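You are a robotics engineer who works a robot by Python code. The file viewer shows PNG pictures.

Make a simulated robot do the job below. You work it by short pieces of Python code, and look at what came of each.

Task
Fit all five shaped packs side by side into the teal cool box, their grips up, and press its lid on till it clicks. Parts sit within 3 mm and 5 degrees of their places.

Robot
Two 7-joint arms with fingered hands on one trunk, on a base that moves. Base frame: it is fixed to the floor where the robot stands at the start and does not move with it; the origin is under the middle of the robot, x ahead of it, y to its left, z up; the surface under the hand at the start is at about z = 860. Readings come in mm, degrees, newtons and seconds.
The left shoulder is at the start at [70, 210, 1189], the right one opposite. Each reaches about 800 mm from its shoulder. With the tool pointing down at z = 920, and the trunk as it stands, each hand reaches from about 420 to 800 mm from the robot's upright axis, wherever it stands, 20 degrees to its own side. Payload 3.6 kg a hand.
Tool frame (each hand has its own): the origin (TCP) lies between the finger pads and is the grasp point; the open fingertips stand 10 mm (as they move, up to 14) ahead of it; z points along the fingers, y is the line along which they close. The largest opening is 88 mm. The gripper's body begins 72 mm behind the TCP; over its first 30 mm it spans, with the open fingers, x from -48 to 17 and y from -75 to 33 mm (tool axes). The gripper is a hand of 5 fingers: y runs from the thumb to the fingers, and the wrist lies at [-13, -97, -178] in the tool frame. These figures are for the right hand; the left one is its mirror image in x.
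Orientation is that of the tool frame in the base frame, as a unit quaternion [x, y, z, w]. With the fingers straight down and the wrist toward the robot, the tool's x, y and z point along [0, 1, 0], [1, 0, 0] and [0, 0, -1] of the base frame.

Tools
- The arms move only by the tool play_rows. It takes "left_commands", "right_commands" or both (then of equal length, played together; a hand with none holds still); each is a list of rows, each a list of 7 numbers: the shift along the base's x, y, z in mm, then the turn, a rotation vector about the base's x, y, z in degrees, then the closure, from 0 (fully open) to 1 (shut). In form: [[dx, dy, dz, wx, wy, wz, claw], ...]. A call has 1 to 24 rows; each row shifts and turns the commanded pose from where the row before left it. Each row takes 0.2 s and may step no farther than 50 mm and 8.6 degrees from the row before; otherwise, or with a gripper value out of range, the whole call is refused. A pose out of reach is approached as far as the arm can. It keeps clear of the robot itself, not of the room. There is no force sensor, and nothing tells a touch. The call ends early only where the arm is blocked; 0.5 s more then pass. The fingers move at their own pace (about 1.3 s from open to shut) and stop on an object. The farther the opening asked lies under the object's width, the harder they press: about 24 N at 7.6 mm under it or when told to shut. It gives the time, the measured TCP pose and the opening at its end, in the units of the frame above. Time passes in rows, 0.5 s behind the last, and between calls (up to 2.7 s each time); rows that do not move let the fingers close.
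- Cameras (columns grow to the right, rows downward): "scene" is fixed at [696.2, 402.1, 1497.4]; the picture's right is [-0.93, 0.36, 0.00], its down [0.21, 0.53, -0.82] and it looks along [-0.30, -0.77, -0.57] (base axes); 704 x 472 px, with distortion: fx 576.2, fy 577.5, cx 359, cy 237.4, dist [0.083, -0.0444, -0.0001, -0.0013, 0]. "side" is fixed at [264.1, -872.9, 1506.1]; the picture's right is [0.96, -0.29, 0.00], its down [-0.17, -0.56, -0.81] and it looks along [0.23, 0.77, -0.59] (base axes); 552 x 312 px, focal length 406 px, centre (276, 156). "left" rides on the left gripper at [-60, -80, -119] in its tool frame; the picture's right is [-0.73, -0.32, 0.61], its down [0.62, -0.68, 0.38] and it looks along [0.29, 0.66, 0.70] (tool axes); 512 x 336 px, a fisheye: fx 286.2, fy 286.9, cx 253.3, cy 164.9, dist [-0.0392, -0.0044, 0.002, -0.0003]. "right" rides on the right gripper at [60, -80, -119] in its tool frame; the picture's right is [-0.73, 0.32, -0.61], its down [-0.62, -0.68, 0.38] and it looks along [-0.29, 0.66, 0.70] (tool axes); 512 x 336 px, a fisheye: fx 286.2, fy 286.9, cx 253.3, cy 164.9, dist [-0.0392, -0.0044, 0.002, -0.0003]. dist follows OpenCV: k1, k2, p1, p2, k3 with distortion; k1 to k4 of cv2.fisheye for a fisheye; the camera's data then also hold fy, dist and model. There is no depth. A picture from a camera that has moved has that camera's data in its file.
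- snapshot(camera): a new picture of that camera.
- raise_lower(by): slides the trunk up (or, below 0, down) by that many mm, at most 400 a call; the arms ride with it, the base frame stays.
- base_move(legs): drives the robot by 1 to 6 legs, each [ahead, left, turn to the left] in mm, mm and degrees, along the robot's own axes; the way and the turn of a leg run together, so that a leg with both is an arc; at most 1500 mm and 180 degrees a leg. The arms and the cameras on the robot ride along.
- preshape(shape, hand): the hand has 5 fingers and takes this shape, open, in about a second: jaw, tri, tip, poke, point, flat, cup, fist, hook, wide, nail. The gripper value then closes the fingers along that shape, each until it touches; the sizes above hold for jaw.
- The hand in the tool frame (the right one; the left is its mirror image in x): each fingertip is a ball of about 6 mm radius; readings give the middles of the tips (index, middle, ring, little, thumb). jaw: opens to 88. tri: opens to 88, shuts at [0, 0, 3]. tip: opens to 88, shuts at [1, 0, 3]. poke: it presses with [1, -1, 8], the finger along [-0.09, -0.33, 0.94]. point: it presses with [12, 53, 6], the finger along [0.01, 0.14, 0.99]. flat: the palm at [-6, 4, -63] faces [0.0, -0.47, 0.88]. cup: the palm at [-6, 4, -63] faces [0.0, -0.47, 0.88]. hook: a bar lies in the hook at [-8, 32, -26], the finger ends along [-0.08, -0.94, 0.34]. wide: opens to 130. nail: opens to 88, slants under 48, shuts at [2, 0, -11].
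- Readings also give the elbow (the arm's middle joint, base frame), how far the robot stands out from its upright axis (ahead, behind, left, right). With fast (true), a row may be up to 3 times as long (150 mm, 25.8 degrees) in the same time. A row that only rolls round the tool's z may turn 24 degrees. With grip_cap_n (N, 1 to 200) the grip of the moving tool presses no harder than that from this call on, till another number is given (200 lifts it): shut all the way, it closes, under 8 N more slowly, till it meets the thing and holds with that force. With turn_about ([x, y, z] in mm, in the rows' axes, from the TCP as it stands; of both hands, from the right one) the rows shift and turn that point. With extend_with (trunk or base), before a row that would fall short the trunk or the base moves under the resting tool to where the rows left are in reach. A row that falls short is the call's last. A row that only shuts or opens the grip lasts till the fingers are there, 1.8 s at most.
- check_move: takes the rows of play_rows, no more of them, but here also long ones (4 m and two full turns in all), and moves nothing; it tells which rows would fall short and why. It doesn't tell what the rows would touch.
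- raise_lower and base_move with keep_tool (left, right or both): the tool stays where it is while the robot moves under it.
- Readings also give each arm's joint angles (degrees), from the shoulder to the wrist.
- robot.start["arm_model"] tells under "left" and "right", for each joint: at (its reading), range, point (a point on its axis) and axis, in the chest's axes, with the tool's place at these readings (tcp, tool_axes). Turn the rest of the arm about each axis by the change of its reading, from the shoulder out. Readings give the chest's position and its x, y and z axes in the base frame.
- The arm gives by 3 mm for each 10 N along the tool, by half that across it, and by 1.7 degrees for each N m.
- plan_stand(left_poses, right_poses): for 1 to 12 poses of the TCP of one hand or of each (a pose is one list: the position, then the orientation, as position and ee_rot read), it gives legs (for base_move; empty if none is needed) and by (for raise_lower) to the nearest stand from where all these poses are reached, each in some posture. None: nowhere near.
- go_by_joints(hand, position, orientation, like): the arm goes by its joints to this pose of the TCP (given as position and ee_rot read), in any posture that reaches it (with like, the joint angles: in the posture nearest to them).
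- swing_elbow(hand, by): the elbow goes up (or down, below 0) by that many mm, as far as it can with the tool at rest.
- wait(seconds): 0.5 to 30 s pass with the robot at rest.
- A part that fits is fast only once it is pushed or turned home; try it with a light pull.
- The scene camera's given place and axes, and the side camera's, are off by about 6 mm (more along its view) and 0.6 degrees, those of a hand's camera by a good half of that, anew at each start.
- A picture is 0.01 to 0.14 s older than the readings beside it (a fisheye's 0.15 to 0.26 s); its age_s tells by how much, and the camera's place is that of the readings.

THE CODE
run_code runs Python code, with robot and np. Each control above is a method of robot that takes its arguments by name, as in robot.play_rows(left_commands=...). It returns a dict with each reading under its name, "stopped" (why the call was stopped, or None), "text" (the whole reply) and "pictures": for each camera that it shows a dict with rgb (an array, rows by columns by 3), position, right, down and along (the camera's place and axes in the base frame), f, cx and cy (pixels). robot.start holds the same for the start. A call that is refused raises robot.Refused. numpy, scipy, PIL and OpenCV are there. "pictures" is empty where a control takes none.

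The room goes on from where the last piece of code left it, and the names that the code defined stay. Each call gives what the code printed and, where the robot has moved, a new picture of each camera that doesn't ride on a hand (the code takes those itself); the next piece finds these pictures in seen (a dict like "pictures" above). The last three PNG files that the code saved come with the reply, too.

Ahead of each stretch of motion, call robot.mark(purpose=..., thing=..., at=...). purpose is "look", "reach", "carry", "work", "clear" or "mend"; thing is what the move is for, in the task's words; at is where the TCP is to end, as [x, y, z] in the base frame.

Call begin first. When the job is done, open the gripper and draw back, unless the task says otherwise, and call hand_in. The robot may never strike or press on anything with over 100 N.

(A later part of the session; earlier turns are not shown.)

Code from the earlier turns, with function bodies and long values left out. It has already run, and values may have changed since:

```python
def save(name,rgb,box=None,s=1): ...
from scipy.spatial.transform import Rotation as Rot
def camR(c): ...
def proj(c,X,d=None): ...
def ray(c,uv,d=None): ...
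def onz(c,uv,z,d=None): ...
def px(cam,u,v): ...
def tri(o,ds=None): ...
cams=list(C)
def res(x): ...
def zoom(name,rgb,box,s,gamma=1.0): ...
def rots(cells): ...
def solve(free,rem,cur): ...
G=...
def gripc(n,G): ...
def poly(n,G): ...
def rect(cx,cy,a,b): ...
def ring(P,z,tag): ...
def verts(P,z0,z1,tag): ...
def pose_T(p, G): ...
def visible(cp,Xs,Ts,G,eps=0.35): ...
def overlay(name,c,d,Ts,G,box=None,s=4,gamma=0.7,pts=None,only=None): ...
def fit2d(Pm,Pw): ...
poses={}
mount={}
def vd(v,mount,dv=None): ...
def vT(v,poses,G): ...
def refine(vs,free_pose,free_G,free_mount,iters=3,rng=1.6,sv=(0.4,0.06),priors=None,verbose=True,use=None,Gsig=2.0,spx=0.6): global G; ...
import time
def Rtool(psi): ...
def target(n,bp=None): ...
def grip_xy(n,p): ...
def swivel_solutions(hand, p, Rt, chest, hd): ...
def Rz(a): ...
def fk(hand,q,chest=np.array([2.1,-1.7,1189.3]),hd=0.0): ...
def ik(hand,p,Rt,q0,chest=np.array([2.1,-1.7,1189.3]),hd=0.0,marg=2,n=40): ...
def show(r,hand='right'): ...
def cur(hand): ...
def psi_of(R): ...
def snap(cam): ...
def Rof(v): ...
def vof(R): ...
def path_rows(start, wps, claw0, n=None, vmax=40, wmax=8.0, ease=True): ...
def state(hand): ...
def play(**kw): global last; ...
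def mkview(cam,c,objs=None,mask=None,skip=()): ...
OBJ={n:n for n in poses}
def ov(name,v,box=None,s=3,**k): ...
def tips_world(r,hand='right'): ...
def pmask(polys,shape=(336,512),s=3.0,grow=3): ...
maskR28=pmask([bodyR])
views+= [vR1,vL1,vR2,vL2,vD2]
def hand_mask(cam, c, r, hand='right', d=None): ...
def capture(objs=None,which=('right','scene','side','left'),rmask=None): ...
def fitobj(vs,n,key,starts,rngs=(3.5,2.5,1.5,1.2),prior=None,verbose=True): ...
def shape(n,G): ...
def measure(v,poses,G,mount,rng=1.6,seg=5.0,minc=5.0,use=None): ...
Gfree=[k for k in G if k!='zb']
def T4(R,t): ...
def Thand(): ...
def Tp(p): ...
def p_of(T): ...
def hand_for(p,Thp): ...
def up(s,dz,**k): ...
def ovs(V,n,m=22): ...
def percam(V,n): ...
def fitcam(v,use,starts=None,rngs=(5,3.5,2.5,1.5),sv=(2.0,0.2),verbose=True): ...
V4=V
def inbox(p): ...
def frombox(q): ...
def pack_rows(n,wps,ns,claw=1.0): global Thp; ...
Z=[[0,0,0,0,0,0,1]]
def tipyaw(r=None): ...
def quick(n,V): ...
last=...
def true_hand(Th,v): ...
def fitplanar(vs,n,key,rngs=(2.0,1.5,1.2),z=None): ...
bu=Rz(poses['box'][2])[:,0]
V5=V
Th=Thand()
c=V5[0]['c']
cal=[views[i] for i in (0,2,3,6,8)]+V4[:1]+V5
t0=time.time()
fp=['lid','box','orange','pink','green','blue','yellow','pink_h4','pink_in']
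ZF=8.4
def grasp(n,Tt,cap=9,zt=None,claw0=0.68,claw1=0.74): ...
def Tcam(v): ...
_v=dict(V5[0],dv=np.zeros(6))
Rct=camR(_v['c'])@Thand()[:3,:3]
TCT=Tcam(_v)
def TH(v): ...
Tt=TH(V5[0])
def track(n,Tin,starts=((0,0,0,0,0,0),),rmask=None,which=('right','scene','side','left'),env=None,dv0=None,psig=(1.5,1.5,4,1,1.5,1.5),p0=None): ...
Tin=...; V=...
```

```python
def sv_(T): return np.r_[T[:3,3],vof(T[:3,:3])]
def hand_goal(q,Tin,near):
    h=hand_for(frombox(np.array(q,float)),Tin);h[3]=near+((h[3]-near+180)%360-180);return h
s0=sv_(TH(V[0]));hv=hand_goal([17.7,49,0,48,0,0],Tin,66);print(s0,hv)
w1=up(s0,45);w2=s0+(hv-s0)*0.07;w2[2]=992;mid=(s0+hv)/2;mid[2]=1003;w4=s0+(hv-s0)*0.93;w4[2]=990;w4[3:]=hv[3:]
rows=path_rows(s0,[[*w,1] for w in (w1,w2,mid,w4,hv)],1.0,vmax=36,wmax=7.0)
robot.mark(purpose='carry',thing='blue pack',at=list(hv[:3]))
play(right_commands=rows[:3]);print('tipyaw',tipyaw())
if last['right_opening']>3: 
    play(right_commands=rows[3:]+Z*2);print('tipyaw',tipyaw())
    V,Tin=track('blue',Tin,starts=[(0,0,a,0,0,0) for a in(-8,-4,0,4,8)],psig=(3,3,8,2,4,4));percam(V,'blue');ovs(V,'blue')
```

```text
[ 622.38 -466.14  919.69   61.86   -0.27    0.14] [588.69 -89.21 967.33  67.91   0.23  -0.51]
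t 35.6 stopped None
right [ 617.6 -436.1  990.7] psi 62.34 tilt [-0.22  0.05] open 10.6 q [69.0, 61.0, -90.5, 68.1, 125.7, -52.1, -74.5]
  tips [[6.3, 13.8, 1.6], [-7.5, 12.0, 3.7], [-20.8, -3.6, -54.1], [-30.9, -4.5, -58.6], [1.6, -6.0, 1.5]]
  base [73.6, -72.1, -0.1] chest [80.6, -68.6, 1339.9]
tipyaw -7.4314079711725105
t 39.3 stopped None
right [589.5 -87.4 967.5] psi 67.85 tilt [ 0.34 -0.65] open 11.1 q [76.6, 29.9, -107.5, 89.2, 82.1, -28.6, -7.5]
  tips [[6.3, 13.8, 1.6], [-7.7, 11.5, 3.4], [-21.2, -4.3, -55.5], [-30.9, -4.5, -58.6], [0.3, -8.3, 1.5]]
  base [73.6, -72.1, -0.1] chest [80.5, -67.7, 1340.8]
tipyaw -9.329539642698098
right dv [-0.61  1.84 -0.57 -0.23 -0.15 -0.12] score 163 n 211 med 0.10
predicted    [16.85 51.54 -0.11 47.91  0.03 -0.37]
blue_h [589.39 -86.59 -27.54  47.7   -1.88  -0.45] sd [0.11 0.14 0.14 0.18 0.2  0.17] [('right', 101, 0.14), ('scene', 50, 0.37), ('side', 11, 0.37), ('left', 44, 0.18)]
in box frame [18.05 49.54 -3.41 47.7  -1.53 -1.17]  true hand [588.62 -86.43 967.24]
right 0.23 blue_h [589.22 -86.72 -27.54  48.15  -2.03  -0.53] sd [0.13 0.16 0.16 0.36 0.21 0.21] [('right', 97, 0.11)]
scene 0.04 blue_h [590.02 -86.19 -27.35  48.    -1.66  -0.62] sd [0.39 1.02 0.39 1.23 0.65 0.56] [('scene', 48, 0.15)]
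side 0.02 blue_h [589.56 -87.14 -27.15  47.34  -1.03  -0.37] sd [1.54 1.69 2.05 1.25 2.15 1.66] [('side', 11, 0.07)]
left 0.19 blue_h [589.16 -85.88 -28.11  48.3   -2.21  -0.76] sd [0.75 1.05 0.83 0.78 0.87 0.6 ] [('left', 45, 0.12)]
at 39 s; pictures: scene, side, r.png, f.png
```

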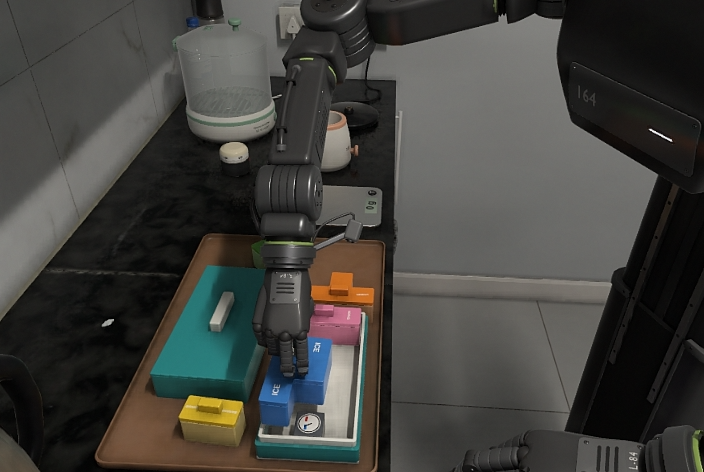

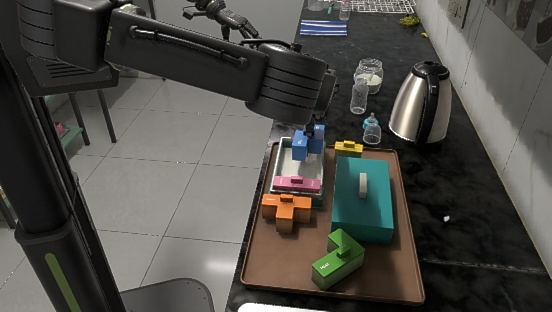

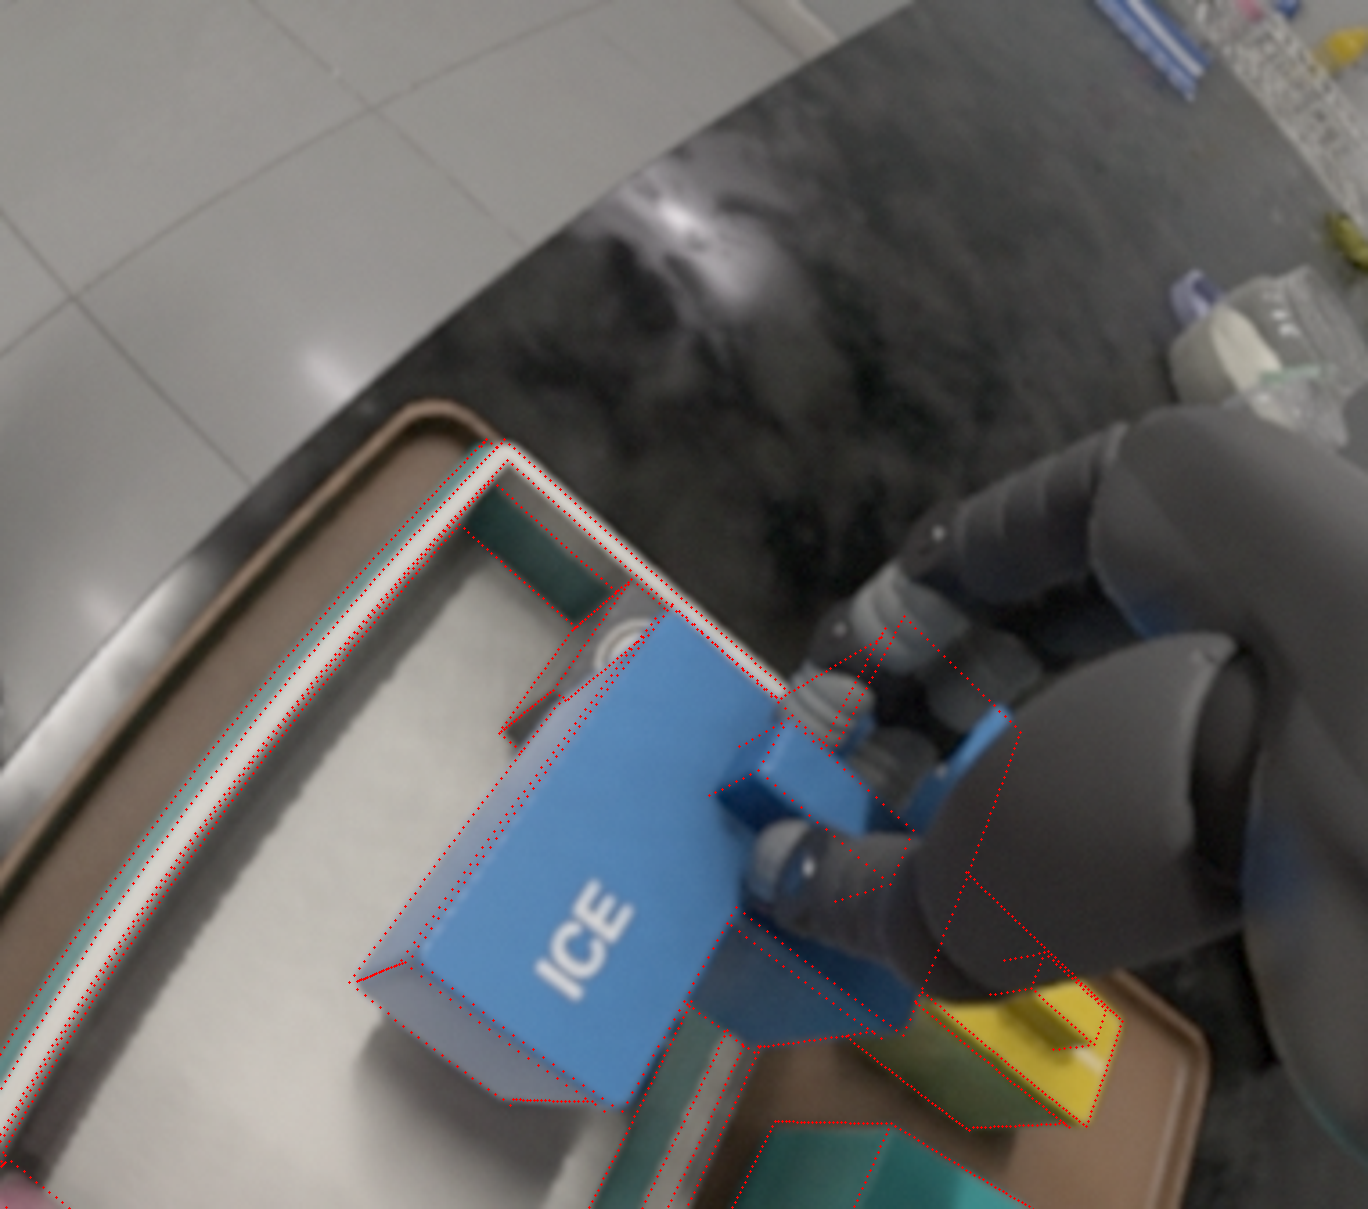

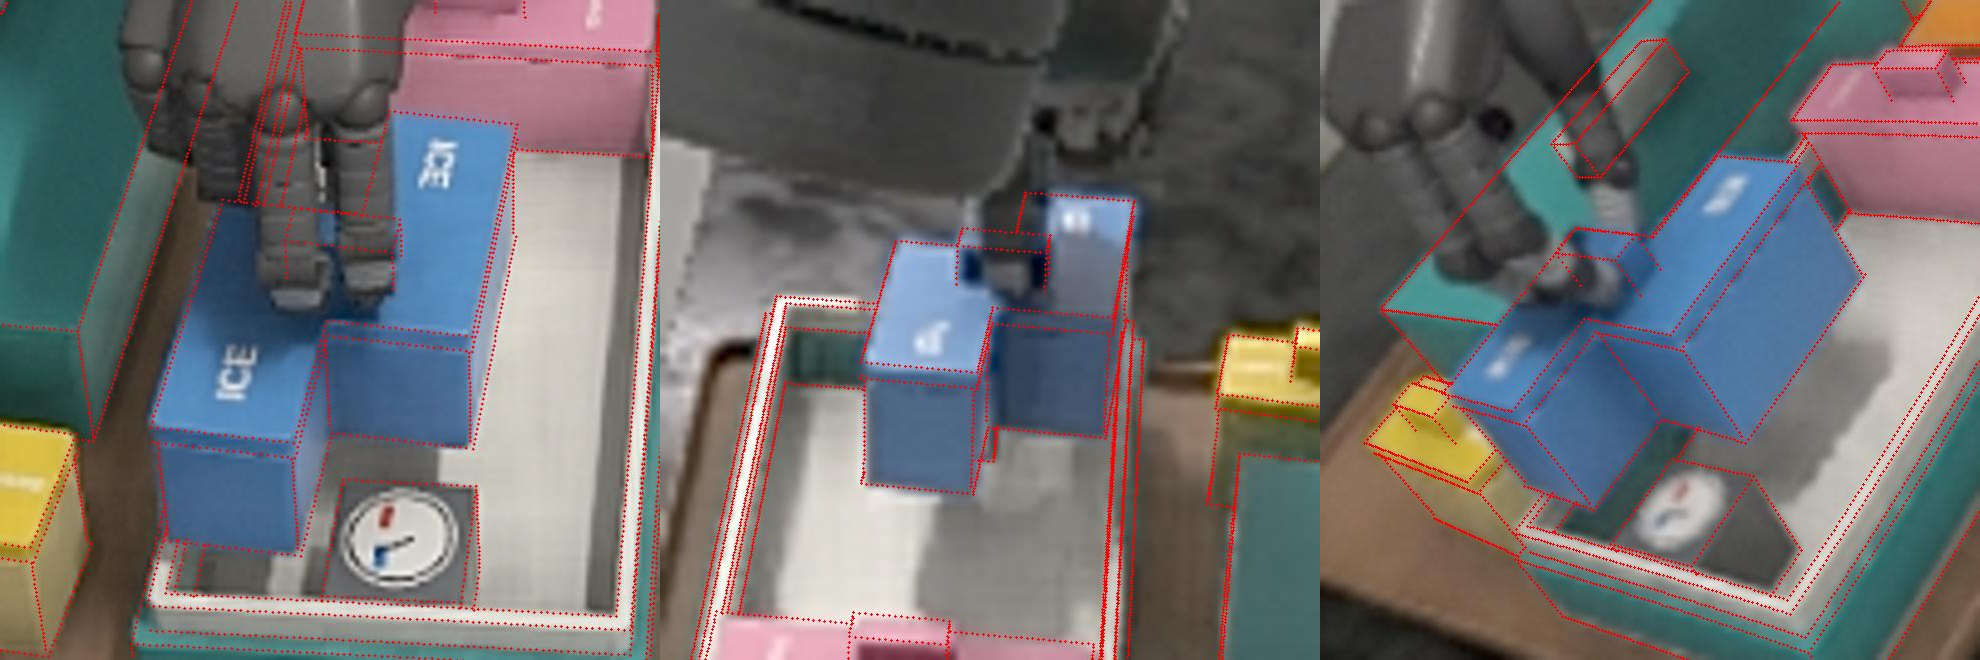

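```python
def pack_rows(n,wps,ns,claw=1.0):
    s=sv_(TH(V[0]));rows=[]
    for w,k in zip(wps,ns):
        h=hand_goal(w,Tin,s[3])
        for i in range(k):
            a=s+(h-s)*i/k;b=s+(h-s)*(i+1)/k
            rows.append([*(b[:3]-a[:3]),*np.degrees(Rot.from_matrix(Rof(b[3:6])@Rof(a[3:6]).T).as_rotvec()),claw])
        s=h
    print('hand to',s)
    return [[round(float(x),3) for x in r_] for r_ in rows],s
def step(n,wps,ns,purpose='carry',zrows=1,pic=True,**kw):
    global V,Tin
    rows,h=pack_rows(n,wps,ns)
    robot.mark(purpose=purpose,thing=n+(' pack' if n!='lid' else ''),at=[float(x) for x in h[:3]])
    play(right_commands=rows+Z*zrows)
    kw.setdefault('starts',[(0,0,a,0,0,0) for a in(-2.5,0,2.5)])
    V,Tin=track(n,Tin,dv0=V[0]['dv'],**kw)
    if pic: ovs(V,n)
step('blue',[[18,49.5,0,42.5,0,0]],[2])
```

```text
hand to [589.07 -88.24 962.02  71.21   2.    -0.29]
t 40.8 stopped None
right [589.  -89.2 962.2] psi 71.10 tilt [ 2.3  -0.15] open 11.0 q [74.2, 30.5, -105.3, 87.0, 90.7, -28.3, -20.0]
  tips [[7.3, 13.0, 1.9], [-8.2, 10.8, 2.9], [-21.2, -4.3, -55.5], [-30.9, -4.5, -58.6], [0.3, -8.3, 1.5]]
  base [73.6, -72.1, -0.1] chest [80.6, -67.7, 1340.8]
right dv [-0.49  0.96  0.51 -0.28 -0.23  0.  ] score 163 n 259 med 0.10
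predicted    [18.59 50.21 -0.08 42.49  0.2  -0.21]
blue_h [590.45 -86.56 -24.24  42.27  -0.09  -0.56] sd [0.11 0.14 0.15 0.18 0.2  0.17] [('right', 99, 0.13), ('scene', 48, 0.42), ('side', 8, 0.17), ('left', 44, 0.24)]
in box frame [19.01 50.   -0.12 42.27  0.15 -0.55]  true hand [589.63 -87.93 962.01]
at 41 s; pictures: scene, side, r.png, f.png
```

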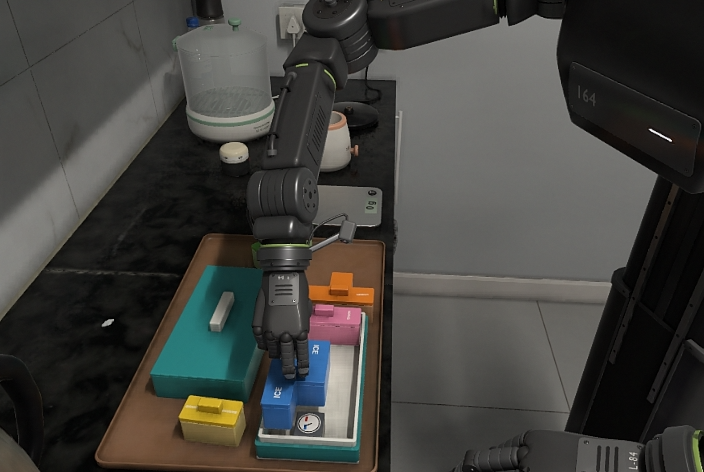

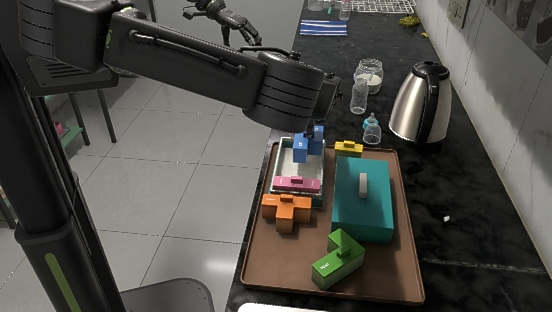

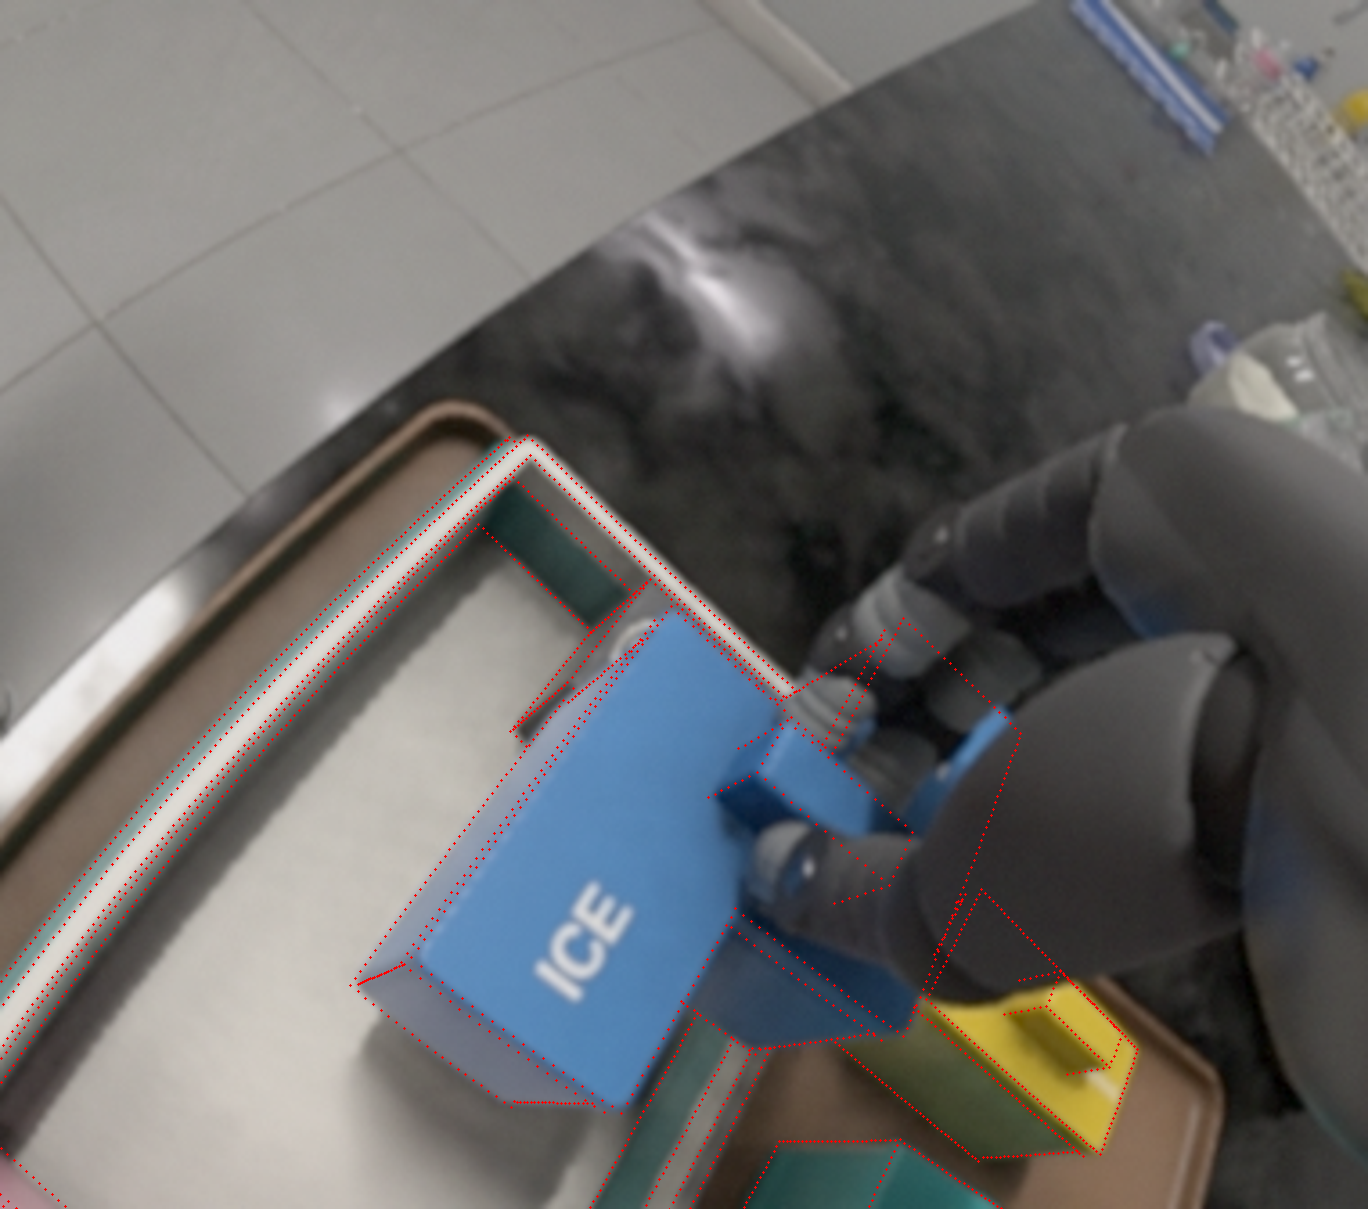

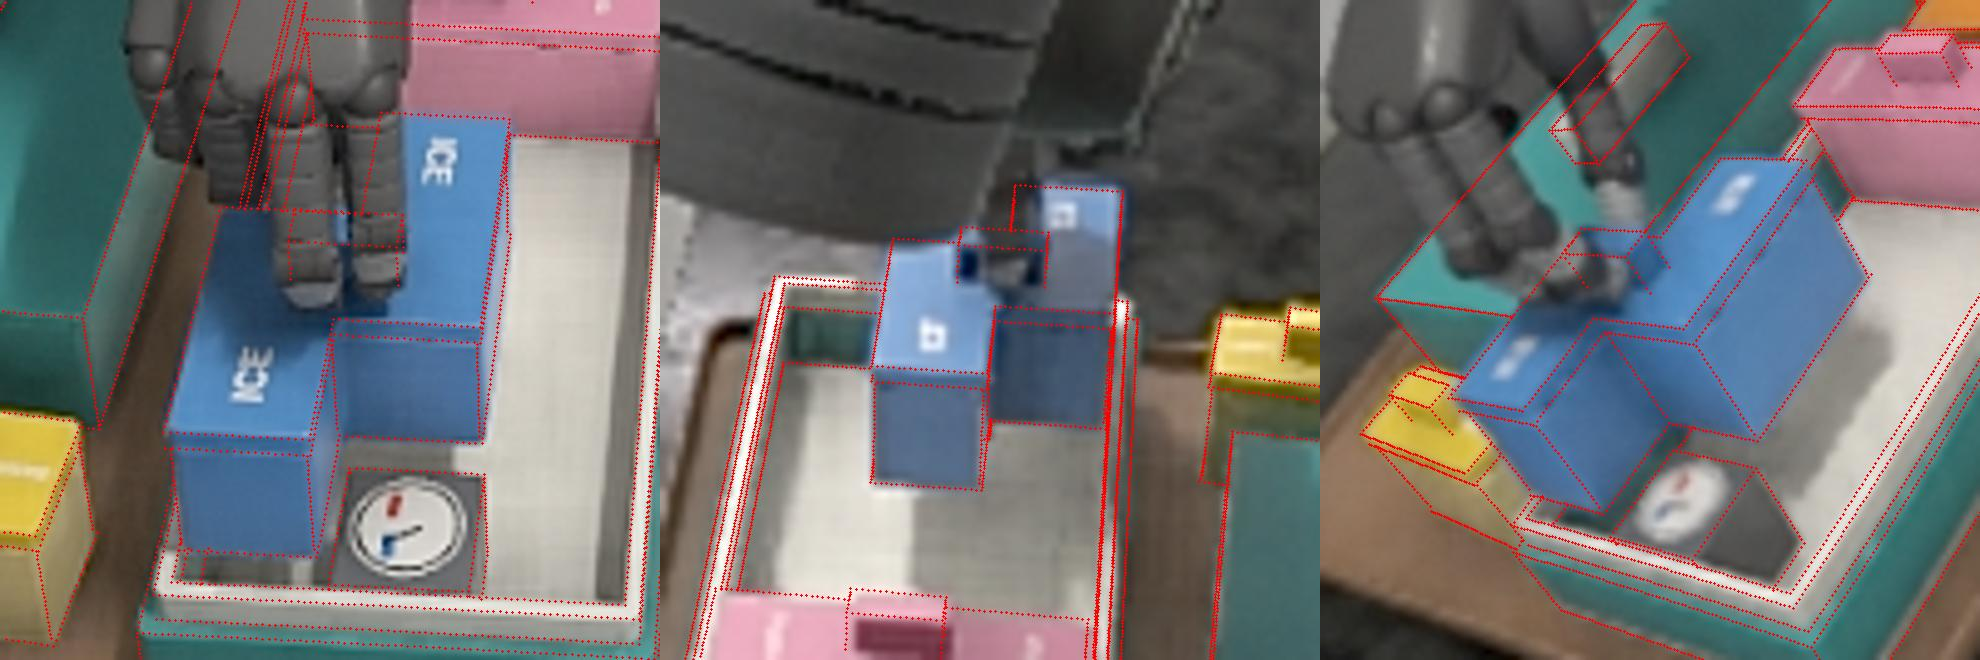

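```python
step('blue',[[17.7,50.3,0,40,0,0],[17.9,51.5,0,27,0,0]],[1,2])
```

```text
hand to [589.77 -86.18 946.74  71.23   2.19  -0.01]
t 41.9 stopped None
right [588.2 -86.8 944.7] psi 71.45 tilt [2.24 0.91] open 11.1 q [71.8, 29.1, -104.4, 83.8, 93.0, -28.7, -23.9]
  tips [[6.3, 12.4, 1.9], [-8.2, 10.8, 2.9], [-21.2, -4.3, -55.5], [-30.9, -4.5, -58.6], [0.3, -8.3, 1.5]]
  base [73.6, -72.1, -0.1] chest [80.6, -67.6, 1340.8]
right dv [-0.04  1.5  -0.18 -0.19 -0.21  0.04] score 192 n 287 med 0.11
predicted    [16.05 50.47  0.28 26.33 -0.41  0.31]
blue_h [588.69 -85.13 -24.32  26.4   -0.4   -0.27] sd [0.13 0.16 0.15 0.23 0.21 0.19] [('right', 84, 0.11), ('scene', 38, 0.3), ('side', 9, 0.37), ('left', 31, 0.24)]
in box frame [16.81 50.59 -0.2  26.4  -0.26 -0.41]  true hand [588.09 -86.14 946.08]
at 42 s; pictures: scene, side, r.png, f.png
```

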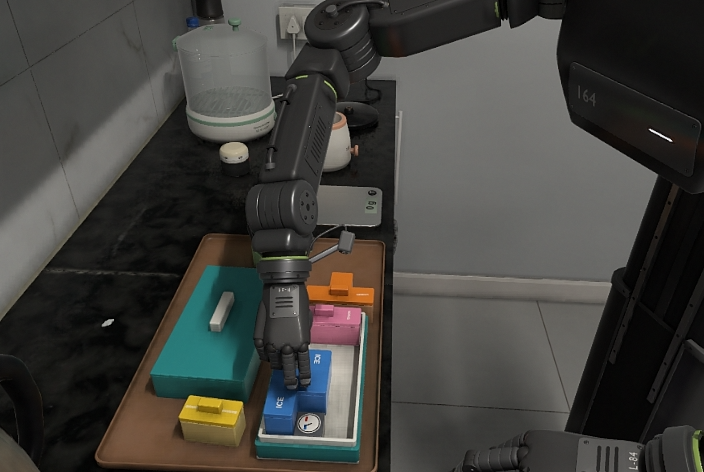

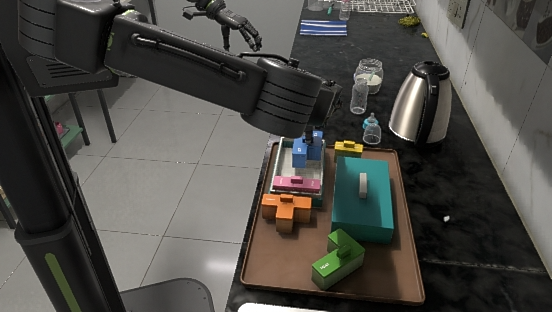

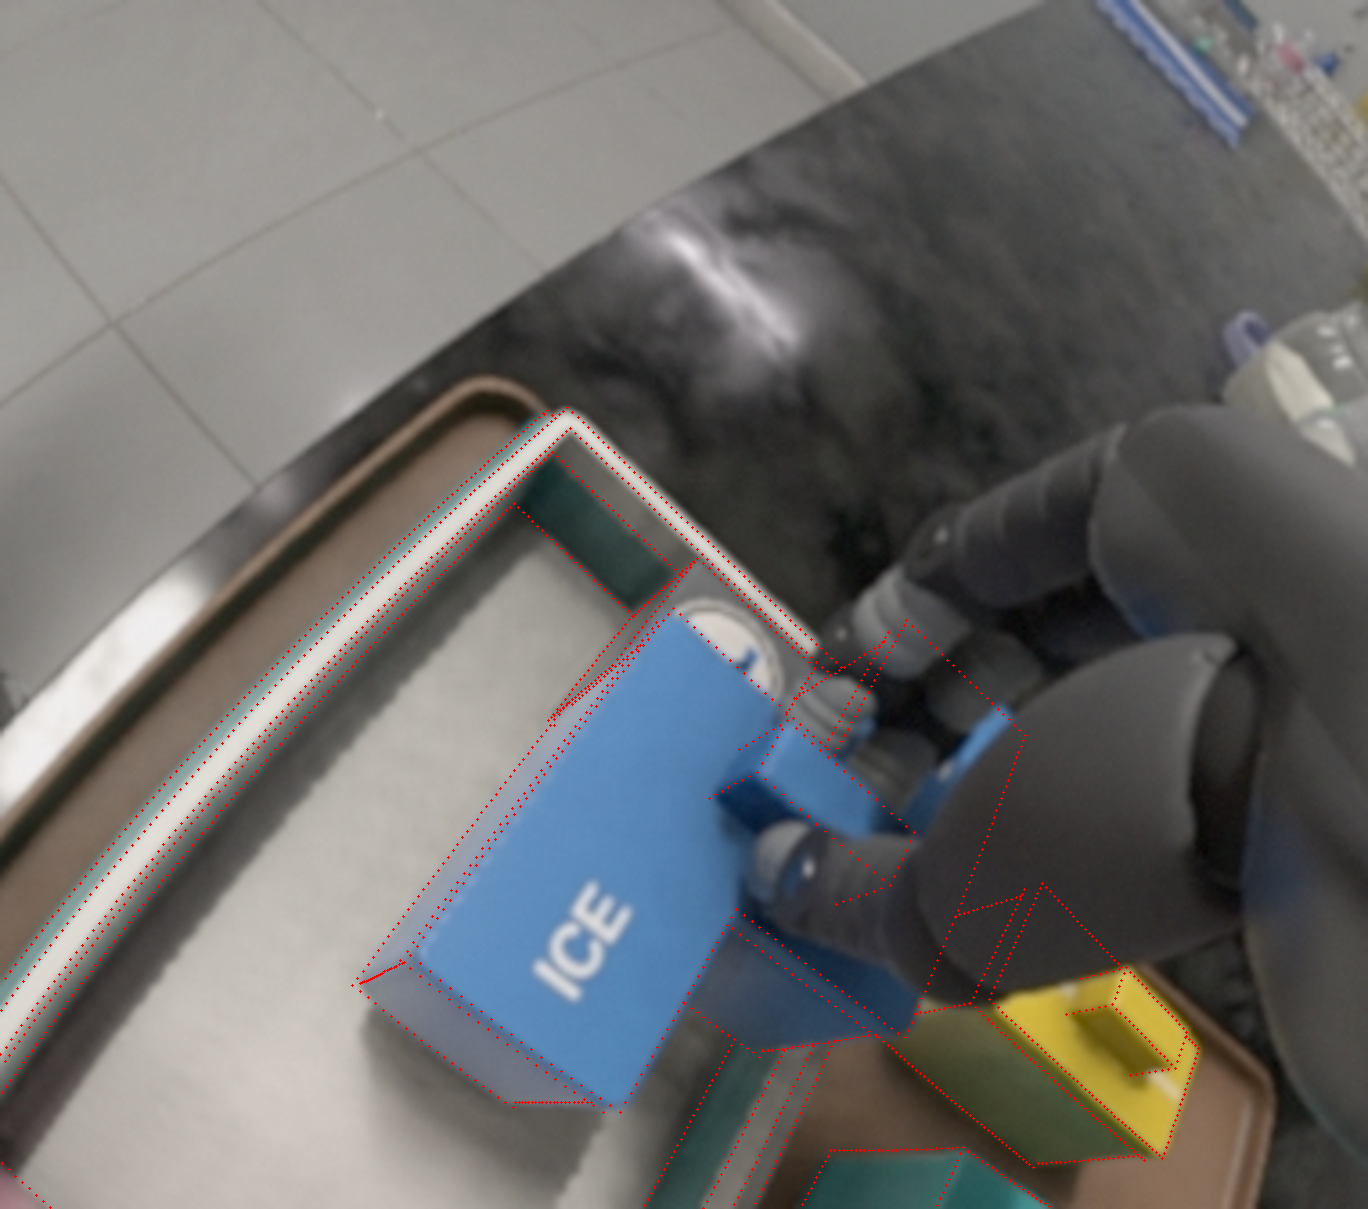

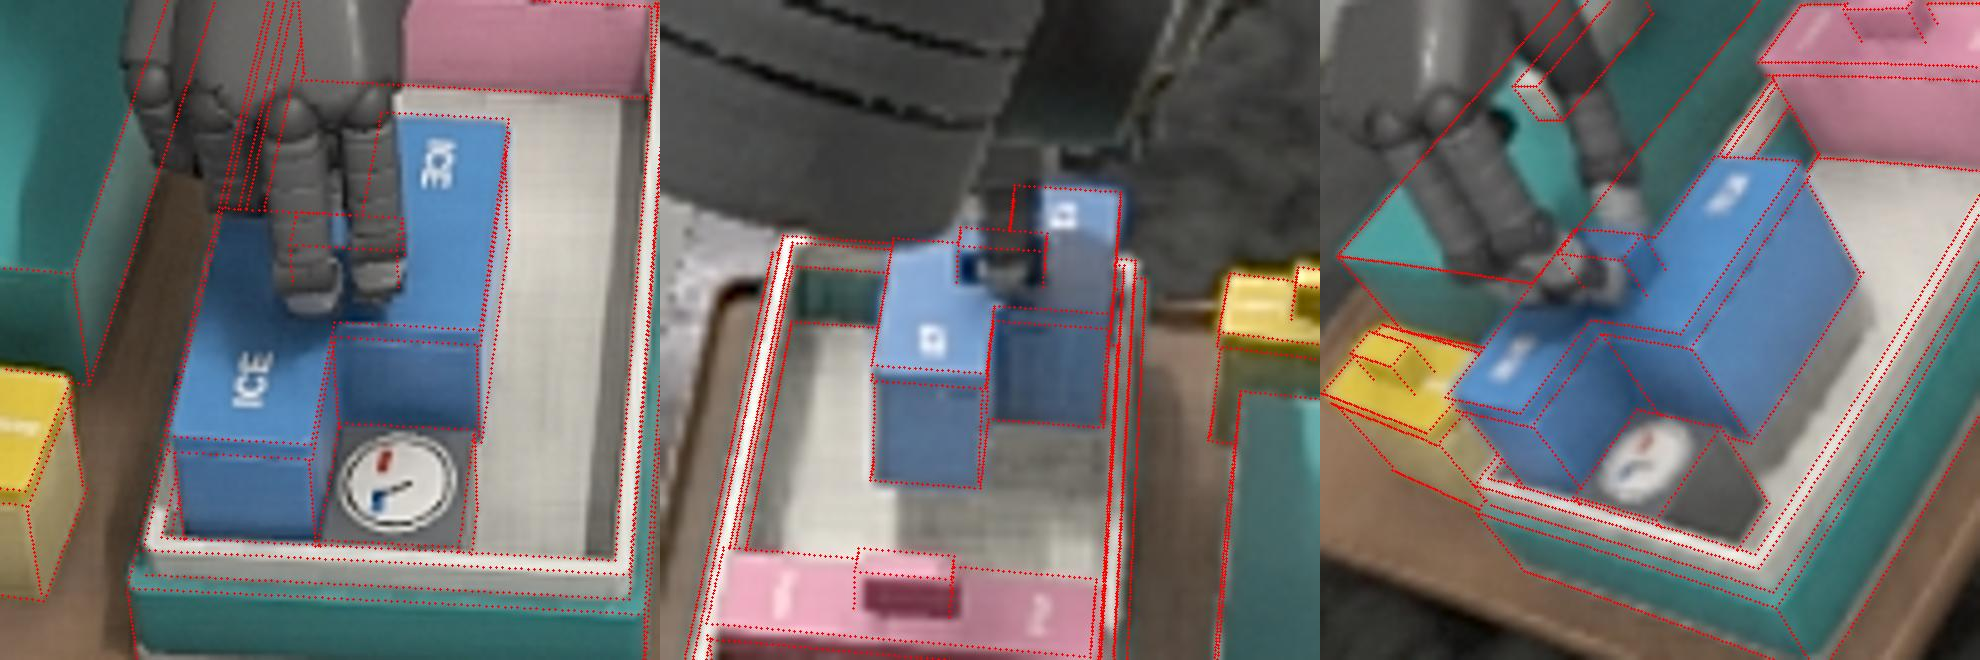

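```python
step('blue',[[18.8,55.0,0,13,0,0],[18.8,55.0,0,ZF,0,0]],[2,1])
```

```text
hand to [591.97 -83.3  928.07  71.7    2.34   0.73]
t 42.9 stopped None
right [592.  -85.  927.6] psi 71.55 tilt [2.58 0.86] open 11.1 q [69.7, 27.4, -104.5, 79.9, 95.8, -27.3, -28.1]
  tips [[6.3, 12.4, 1.9], [-8.2, 10.8, 2.9], [-21.2, -4.3, -55.5], [-30.9, -4.5, -58.6], [0.3, -8.3, 1.5]]
  base [73.6, -72.1, -0.1] chest [80.5, -67.6, 1340.7]
right dv [-0.5   2.6   0.38 -0.26 -0.19  0.06] score 203 n 302 med 0.11
predicted    [18.33 55.18 -0.17  8.96  0.11 -0.31]
blue_h [591.53 -81.18 -24.05   8.93   0.33   0.15] sd [0.12 0.19 0.18 0.22 0.22 0.18] [('right', 90, 0.12), ('scene', 30, 0.22), ('side', 9, 0.58), ('left', 30, 0.38)]
in box frame [17.8  55.35  0.08  8.93  0.24  0.27]  true hand [591.31 -82.93 928.63]
at 43 s; pictures: scene, side, r.png, f.png
```

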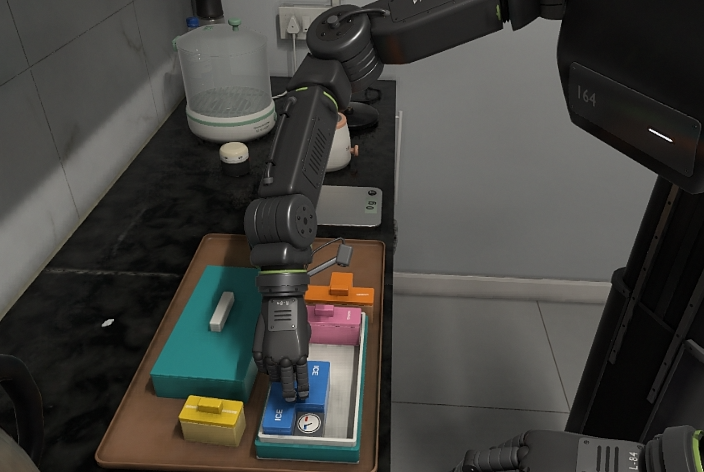

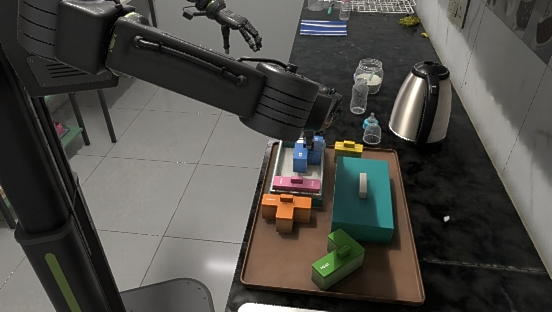

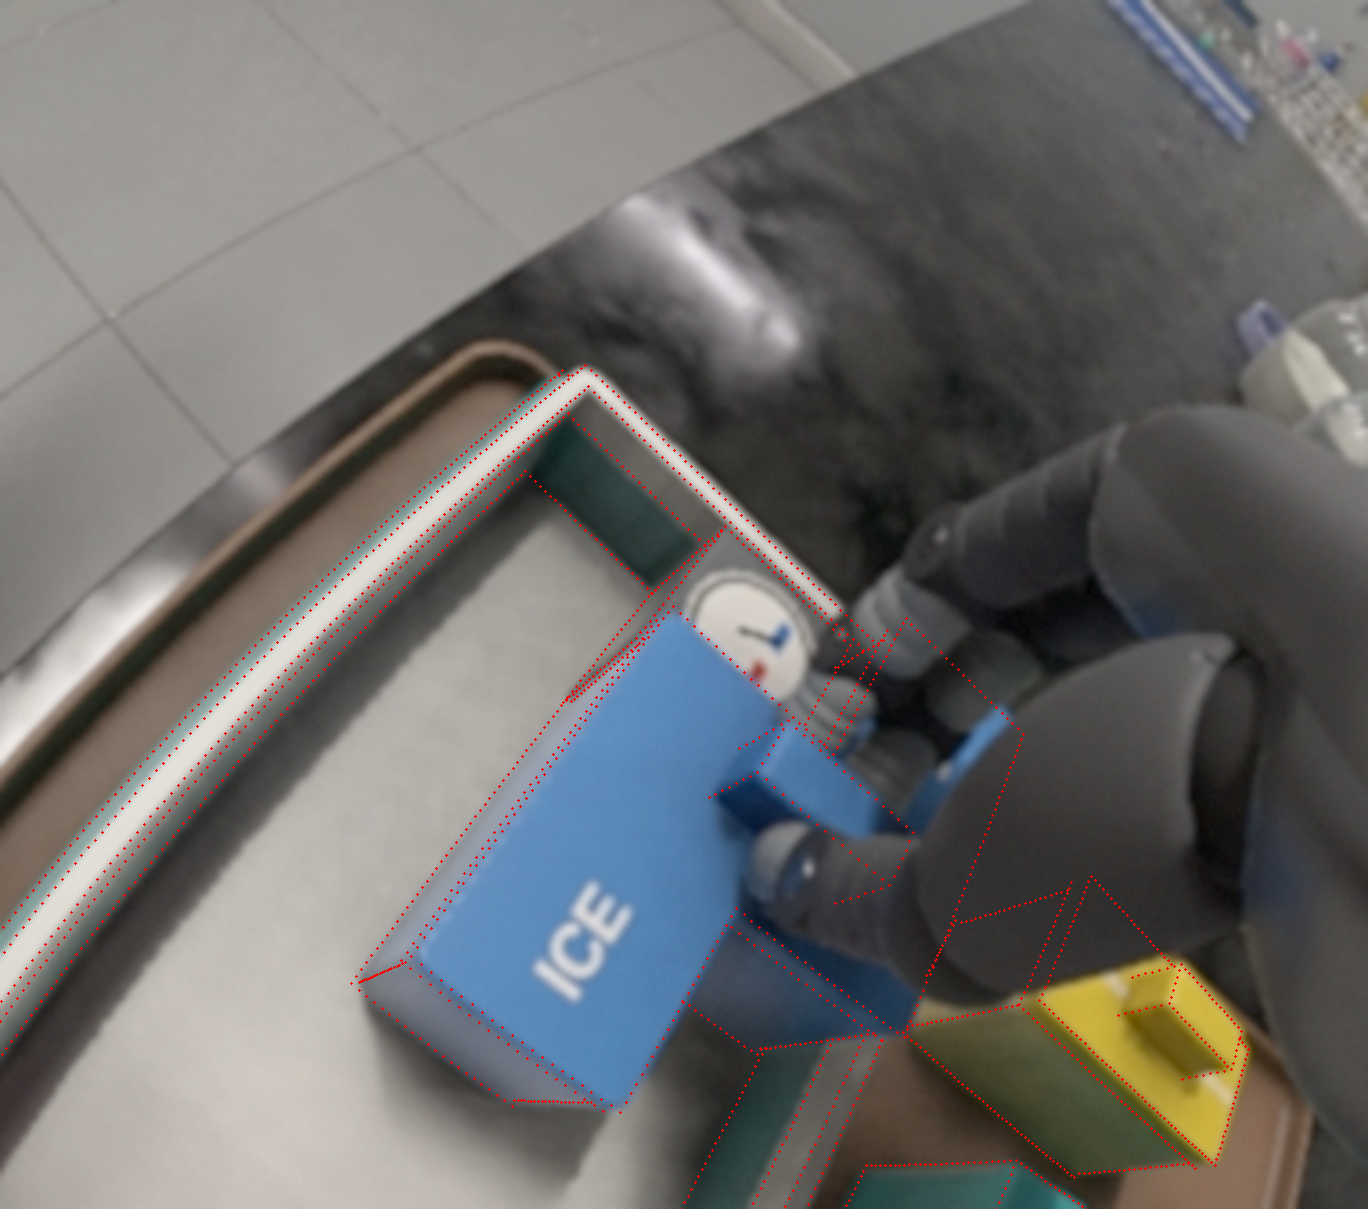

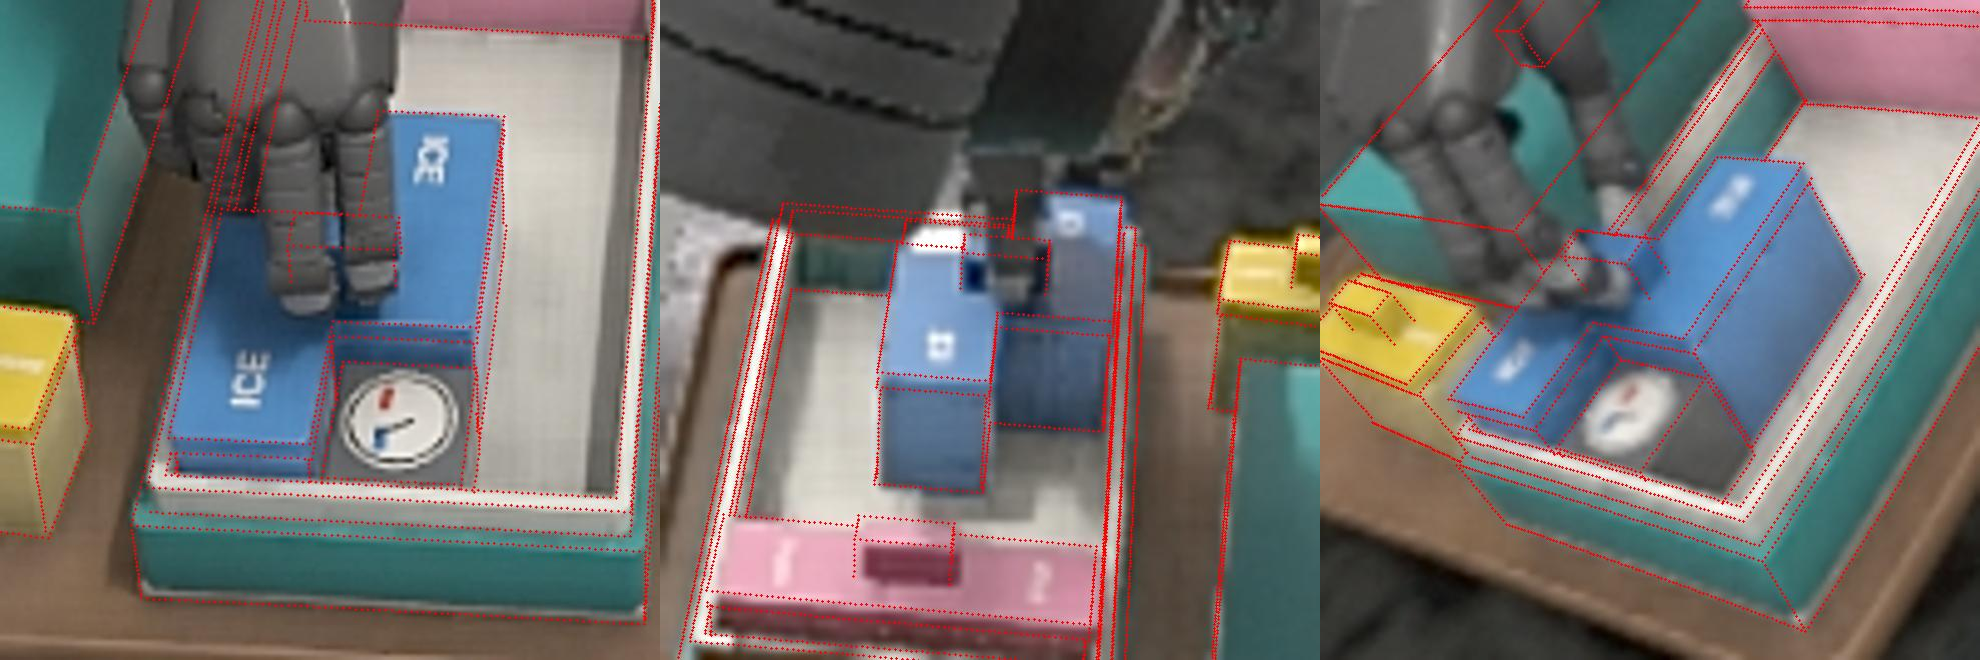

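```python
def release(n,d=(0,0,0)):
    robot.mark(purpose='clear',thing=n+' pack',at=[float(x) for x in cur('right')[0]+[0,0,12]])
    rows=[[*d,0,0,0,1]] if np.any(d) else []
    return rows+[[0,0,0,0,0,0,0.72],[0,0,10,0,0,0,0.70]]
def approach(n,s0,via,zh=946,psi=None):
    g=grip_xy(n,poses[n]);ps=poses[n][2]+(0 if n=='lid' else 90) if psi is None else psi
    goal=np.array([g[0],g[1],zh,ps,0,0]);wps=[]
    for f,z in via:
        w=s0+(goal-s0)*f;w[2]=z;wps.append([*w,0.68])
    return path_rows(s0,wps+[[*goal,0.68]],0.70,vmax=42,wmax=8.2)+[[0,0,0,0,0,0,0.68]],goal
def look(n):
    global V
    V=capture(OBJ,rmask=maskR28)
    fitcam(V[0],list(OBJ));fitcam(V[3],list(OBJ),starts=[V5[3]['dv']],rngs=(2,1.5),sv=(1,0.12),verbose=False)
    for k,key in OBJ.items():
        if key.endswith('_in'):
            p=poses[key].copy();fitobj(V,k,key,[p],rngs=(3,2,1.5,1.2),prior=(p,np.array([3,3,3,2,0.05,0.05])),verbose=False);print('   ',k,'in box',inbox(poses[key]))
    Tt=TH(V[0]);print('true hand',sv_(Tt))
    ov('r.png',V[0],(20,0,400,336),3.6,pts=proj(V[0]['c'],tips_world(last),vd(V[0],mount,np.zeros(6))))
    ov('s.png',V[1],(240,280,390,472),6)
    return Tt
d=0.8*bu+[0,0,-1.2];s0=sv_(TH(V[0]));s0[:3]+=d+[0,0,10]
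play(right_commands=release('blue',d))
poses['blue_in']=frombox(np.array([18.5,55.2,0,7.8,0,0]));OBJ['blue']='blue_in'
rows,goal=approach('orange',s0,[(0.08,964),(0.5,974),(0.94,962)])
robot.mark(purpose='reach',thing='orange pack',at=[float(x) for x in goal[:3]])
play(right_commands=rows)
Tt=look('orange')
```

```text
t 44.9 stopped None
right [593.5 -86.1 937. ] psi 71.56 tilt [2.64 0.5 ] open 25.7 q [70.6, 28.0, -104.2, 81.0, 95.4, -27.9, -27.3]
  tips [[8.2, 18.6, 4.9], [-7.5, 19.2, 3.0], [-20.9, -5.7, -47.3], [-30.2, -6.5, -52.2], [0.3, -20.6, 3.0]]
  base [73.6, -72.1, -0.1] chest [80.2, -67.6, 1340.7]
t 46.9 stopped None
right [ 478.9 -251.7  945.2] psi 66.10 tilt [0.63 0.22] open 26.9 q [75.3, 63.3, -115.5, 113.3, 79.1, -21.7, -18.2]
  tips [[7.9, 19.7, 4.4], [-8.0, 19.5, 3.5], [-20.9, -5.6, -45.8], [-30.2, -6.5, -52.2], [0.0, -20.8, 2.9]]
  base [73.6, -72.1, -0.1] chest [79.6, -68.3, 1339.4]
right dv [ 0.39  1.96  2.25 -0.01 -0.1  -0.08] score 195 n 353 med 0.20
pink_in [ 516.06 -206.38  -24.58    7.85   -0.      0.  ] sd [0.43 0.26 0.34 0.17 0.05 0.05] [('right', 18, 0.08), ('scene', 48, 0.25), ('side', 4, 0.15), ('left', 28, 0.15)]
    pink in box [  0.09 -89.76  -0.46   7.85  -0.     0.  ]
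blue_in [591.95 -81.92 -24.32   7.93  -0.01  -0.  ] sd [0.16 0.21 0.27 0.17 0.05 0.05] [('right', 47, 0.21), ('scene', 43, 0.16), ('left', 39, 0.18)]
    blue in box [18.49 54.84 -0.19  7.93 -0.01 -0.  ]
true hand [ 478.64 -251.73  948.52   65.97    0.43    0.06]
at 47 s; pictures: scene, side, r.png, s.png
```

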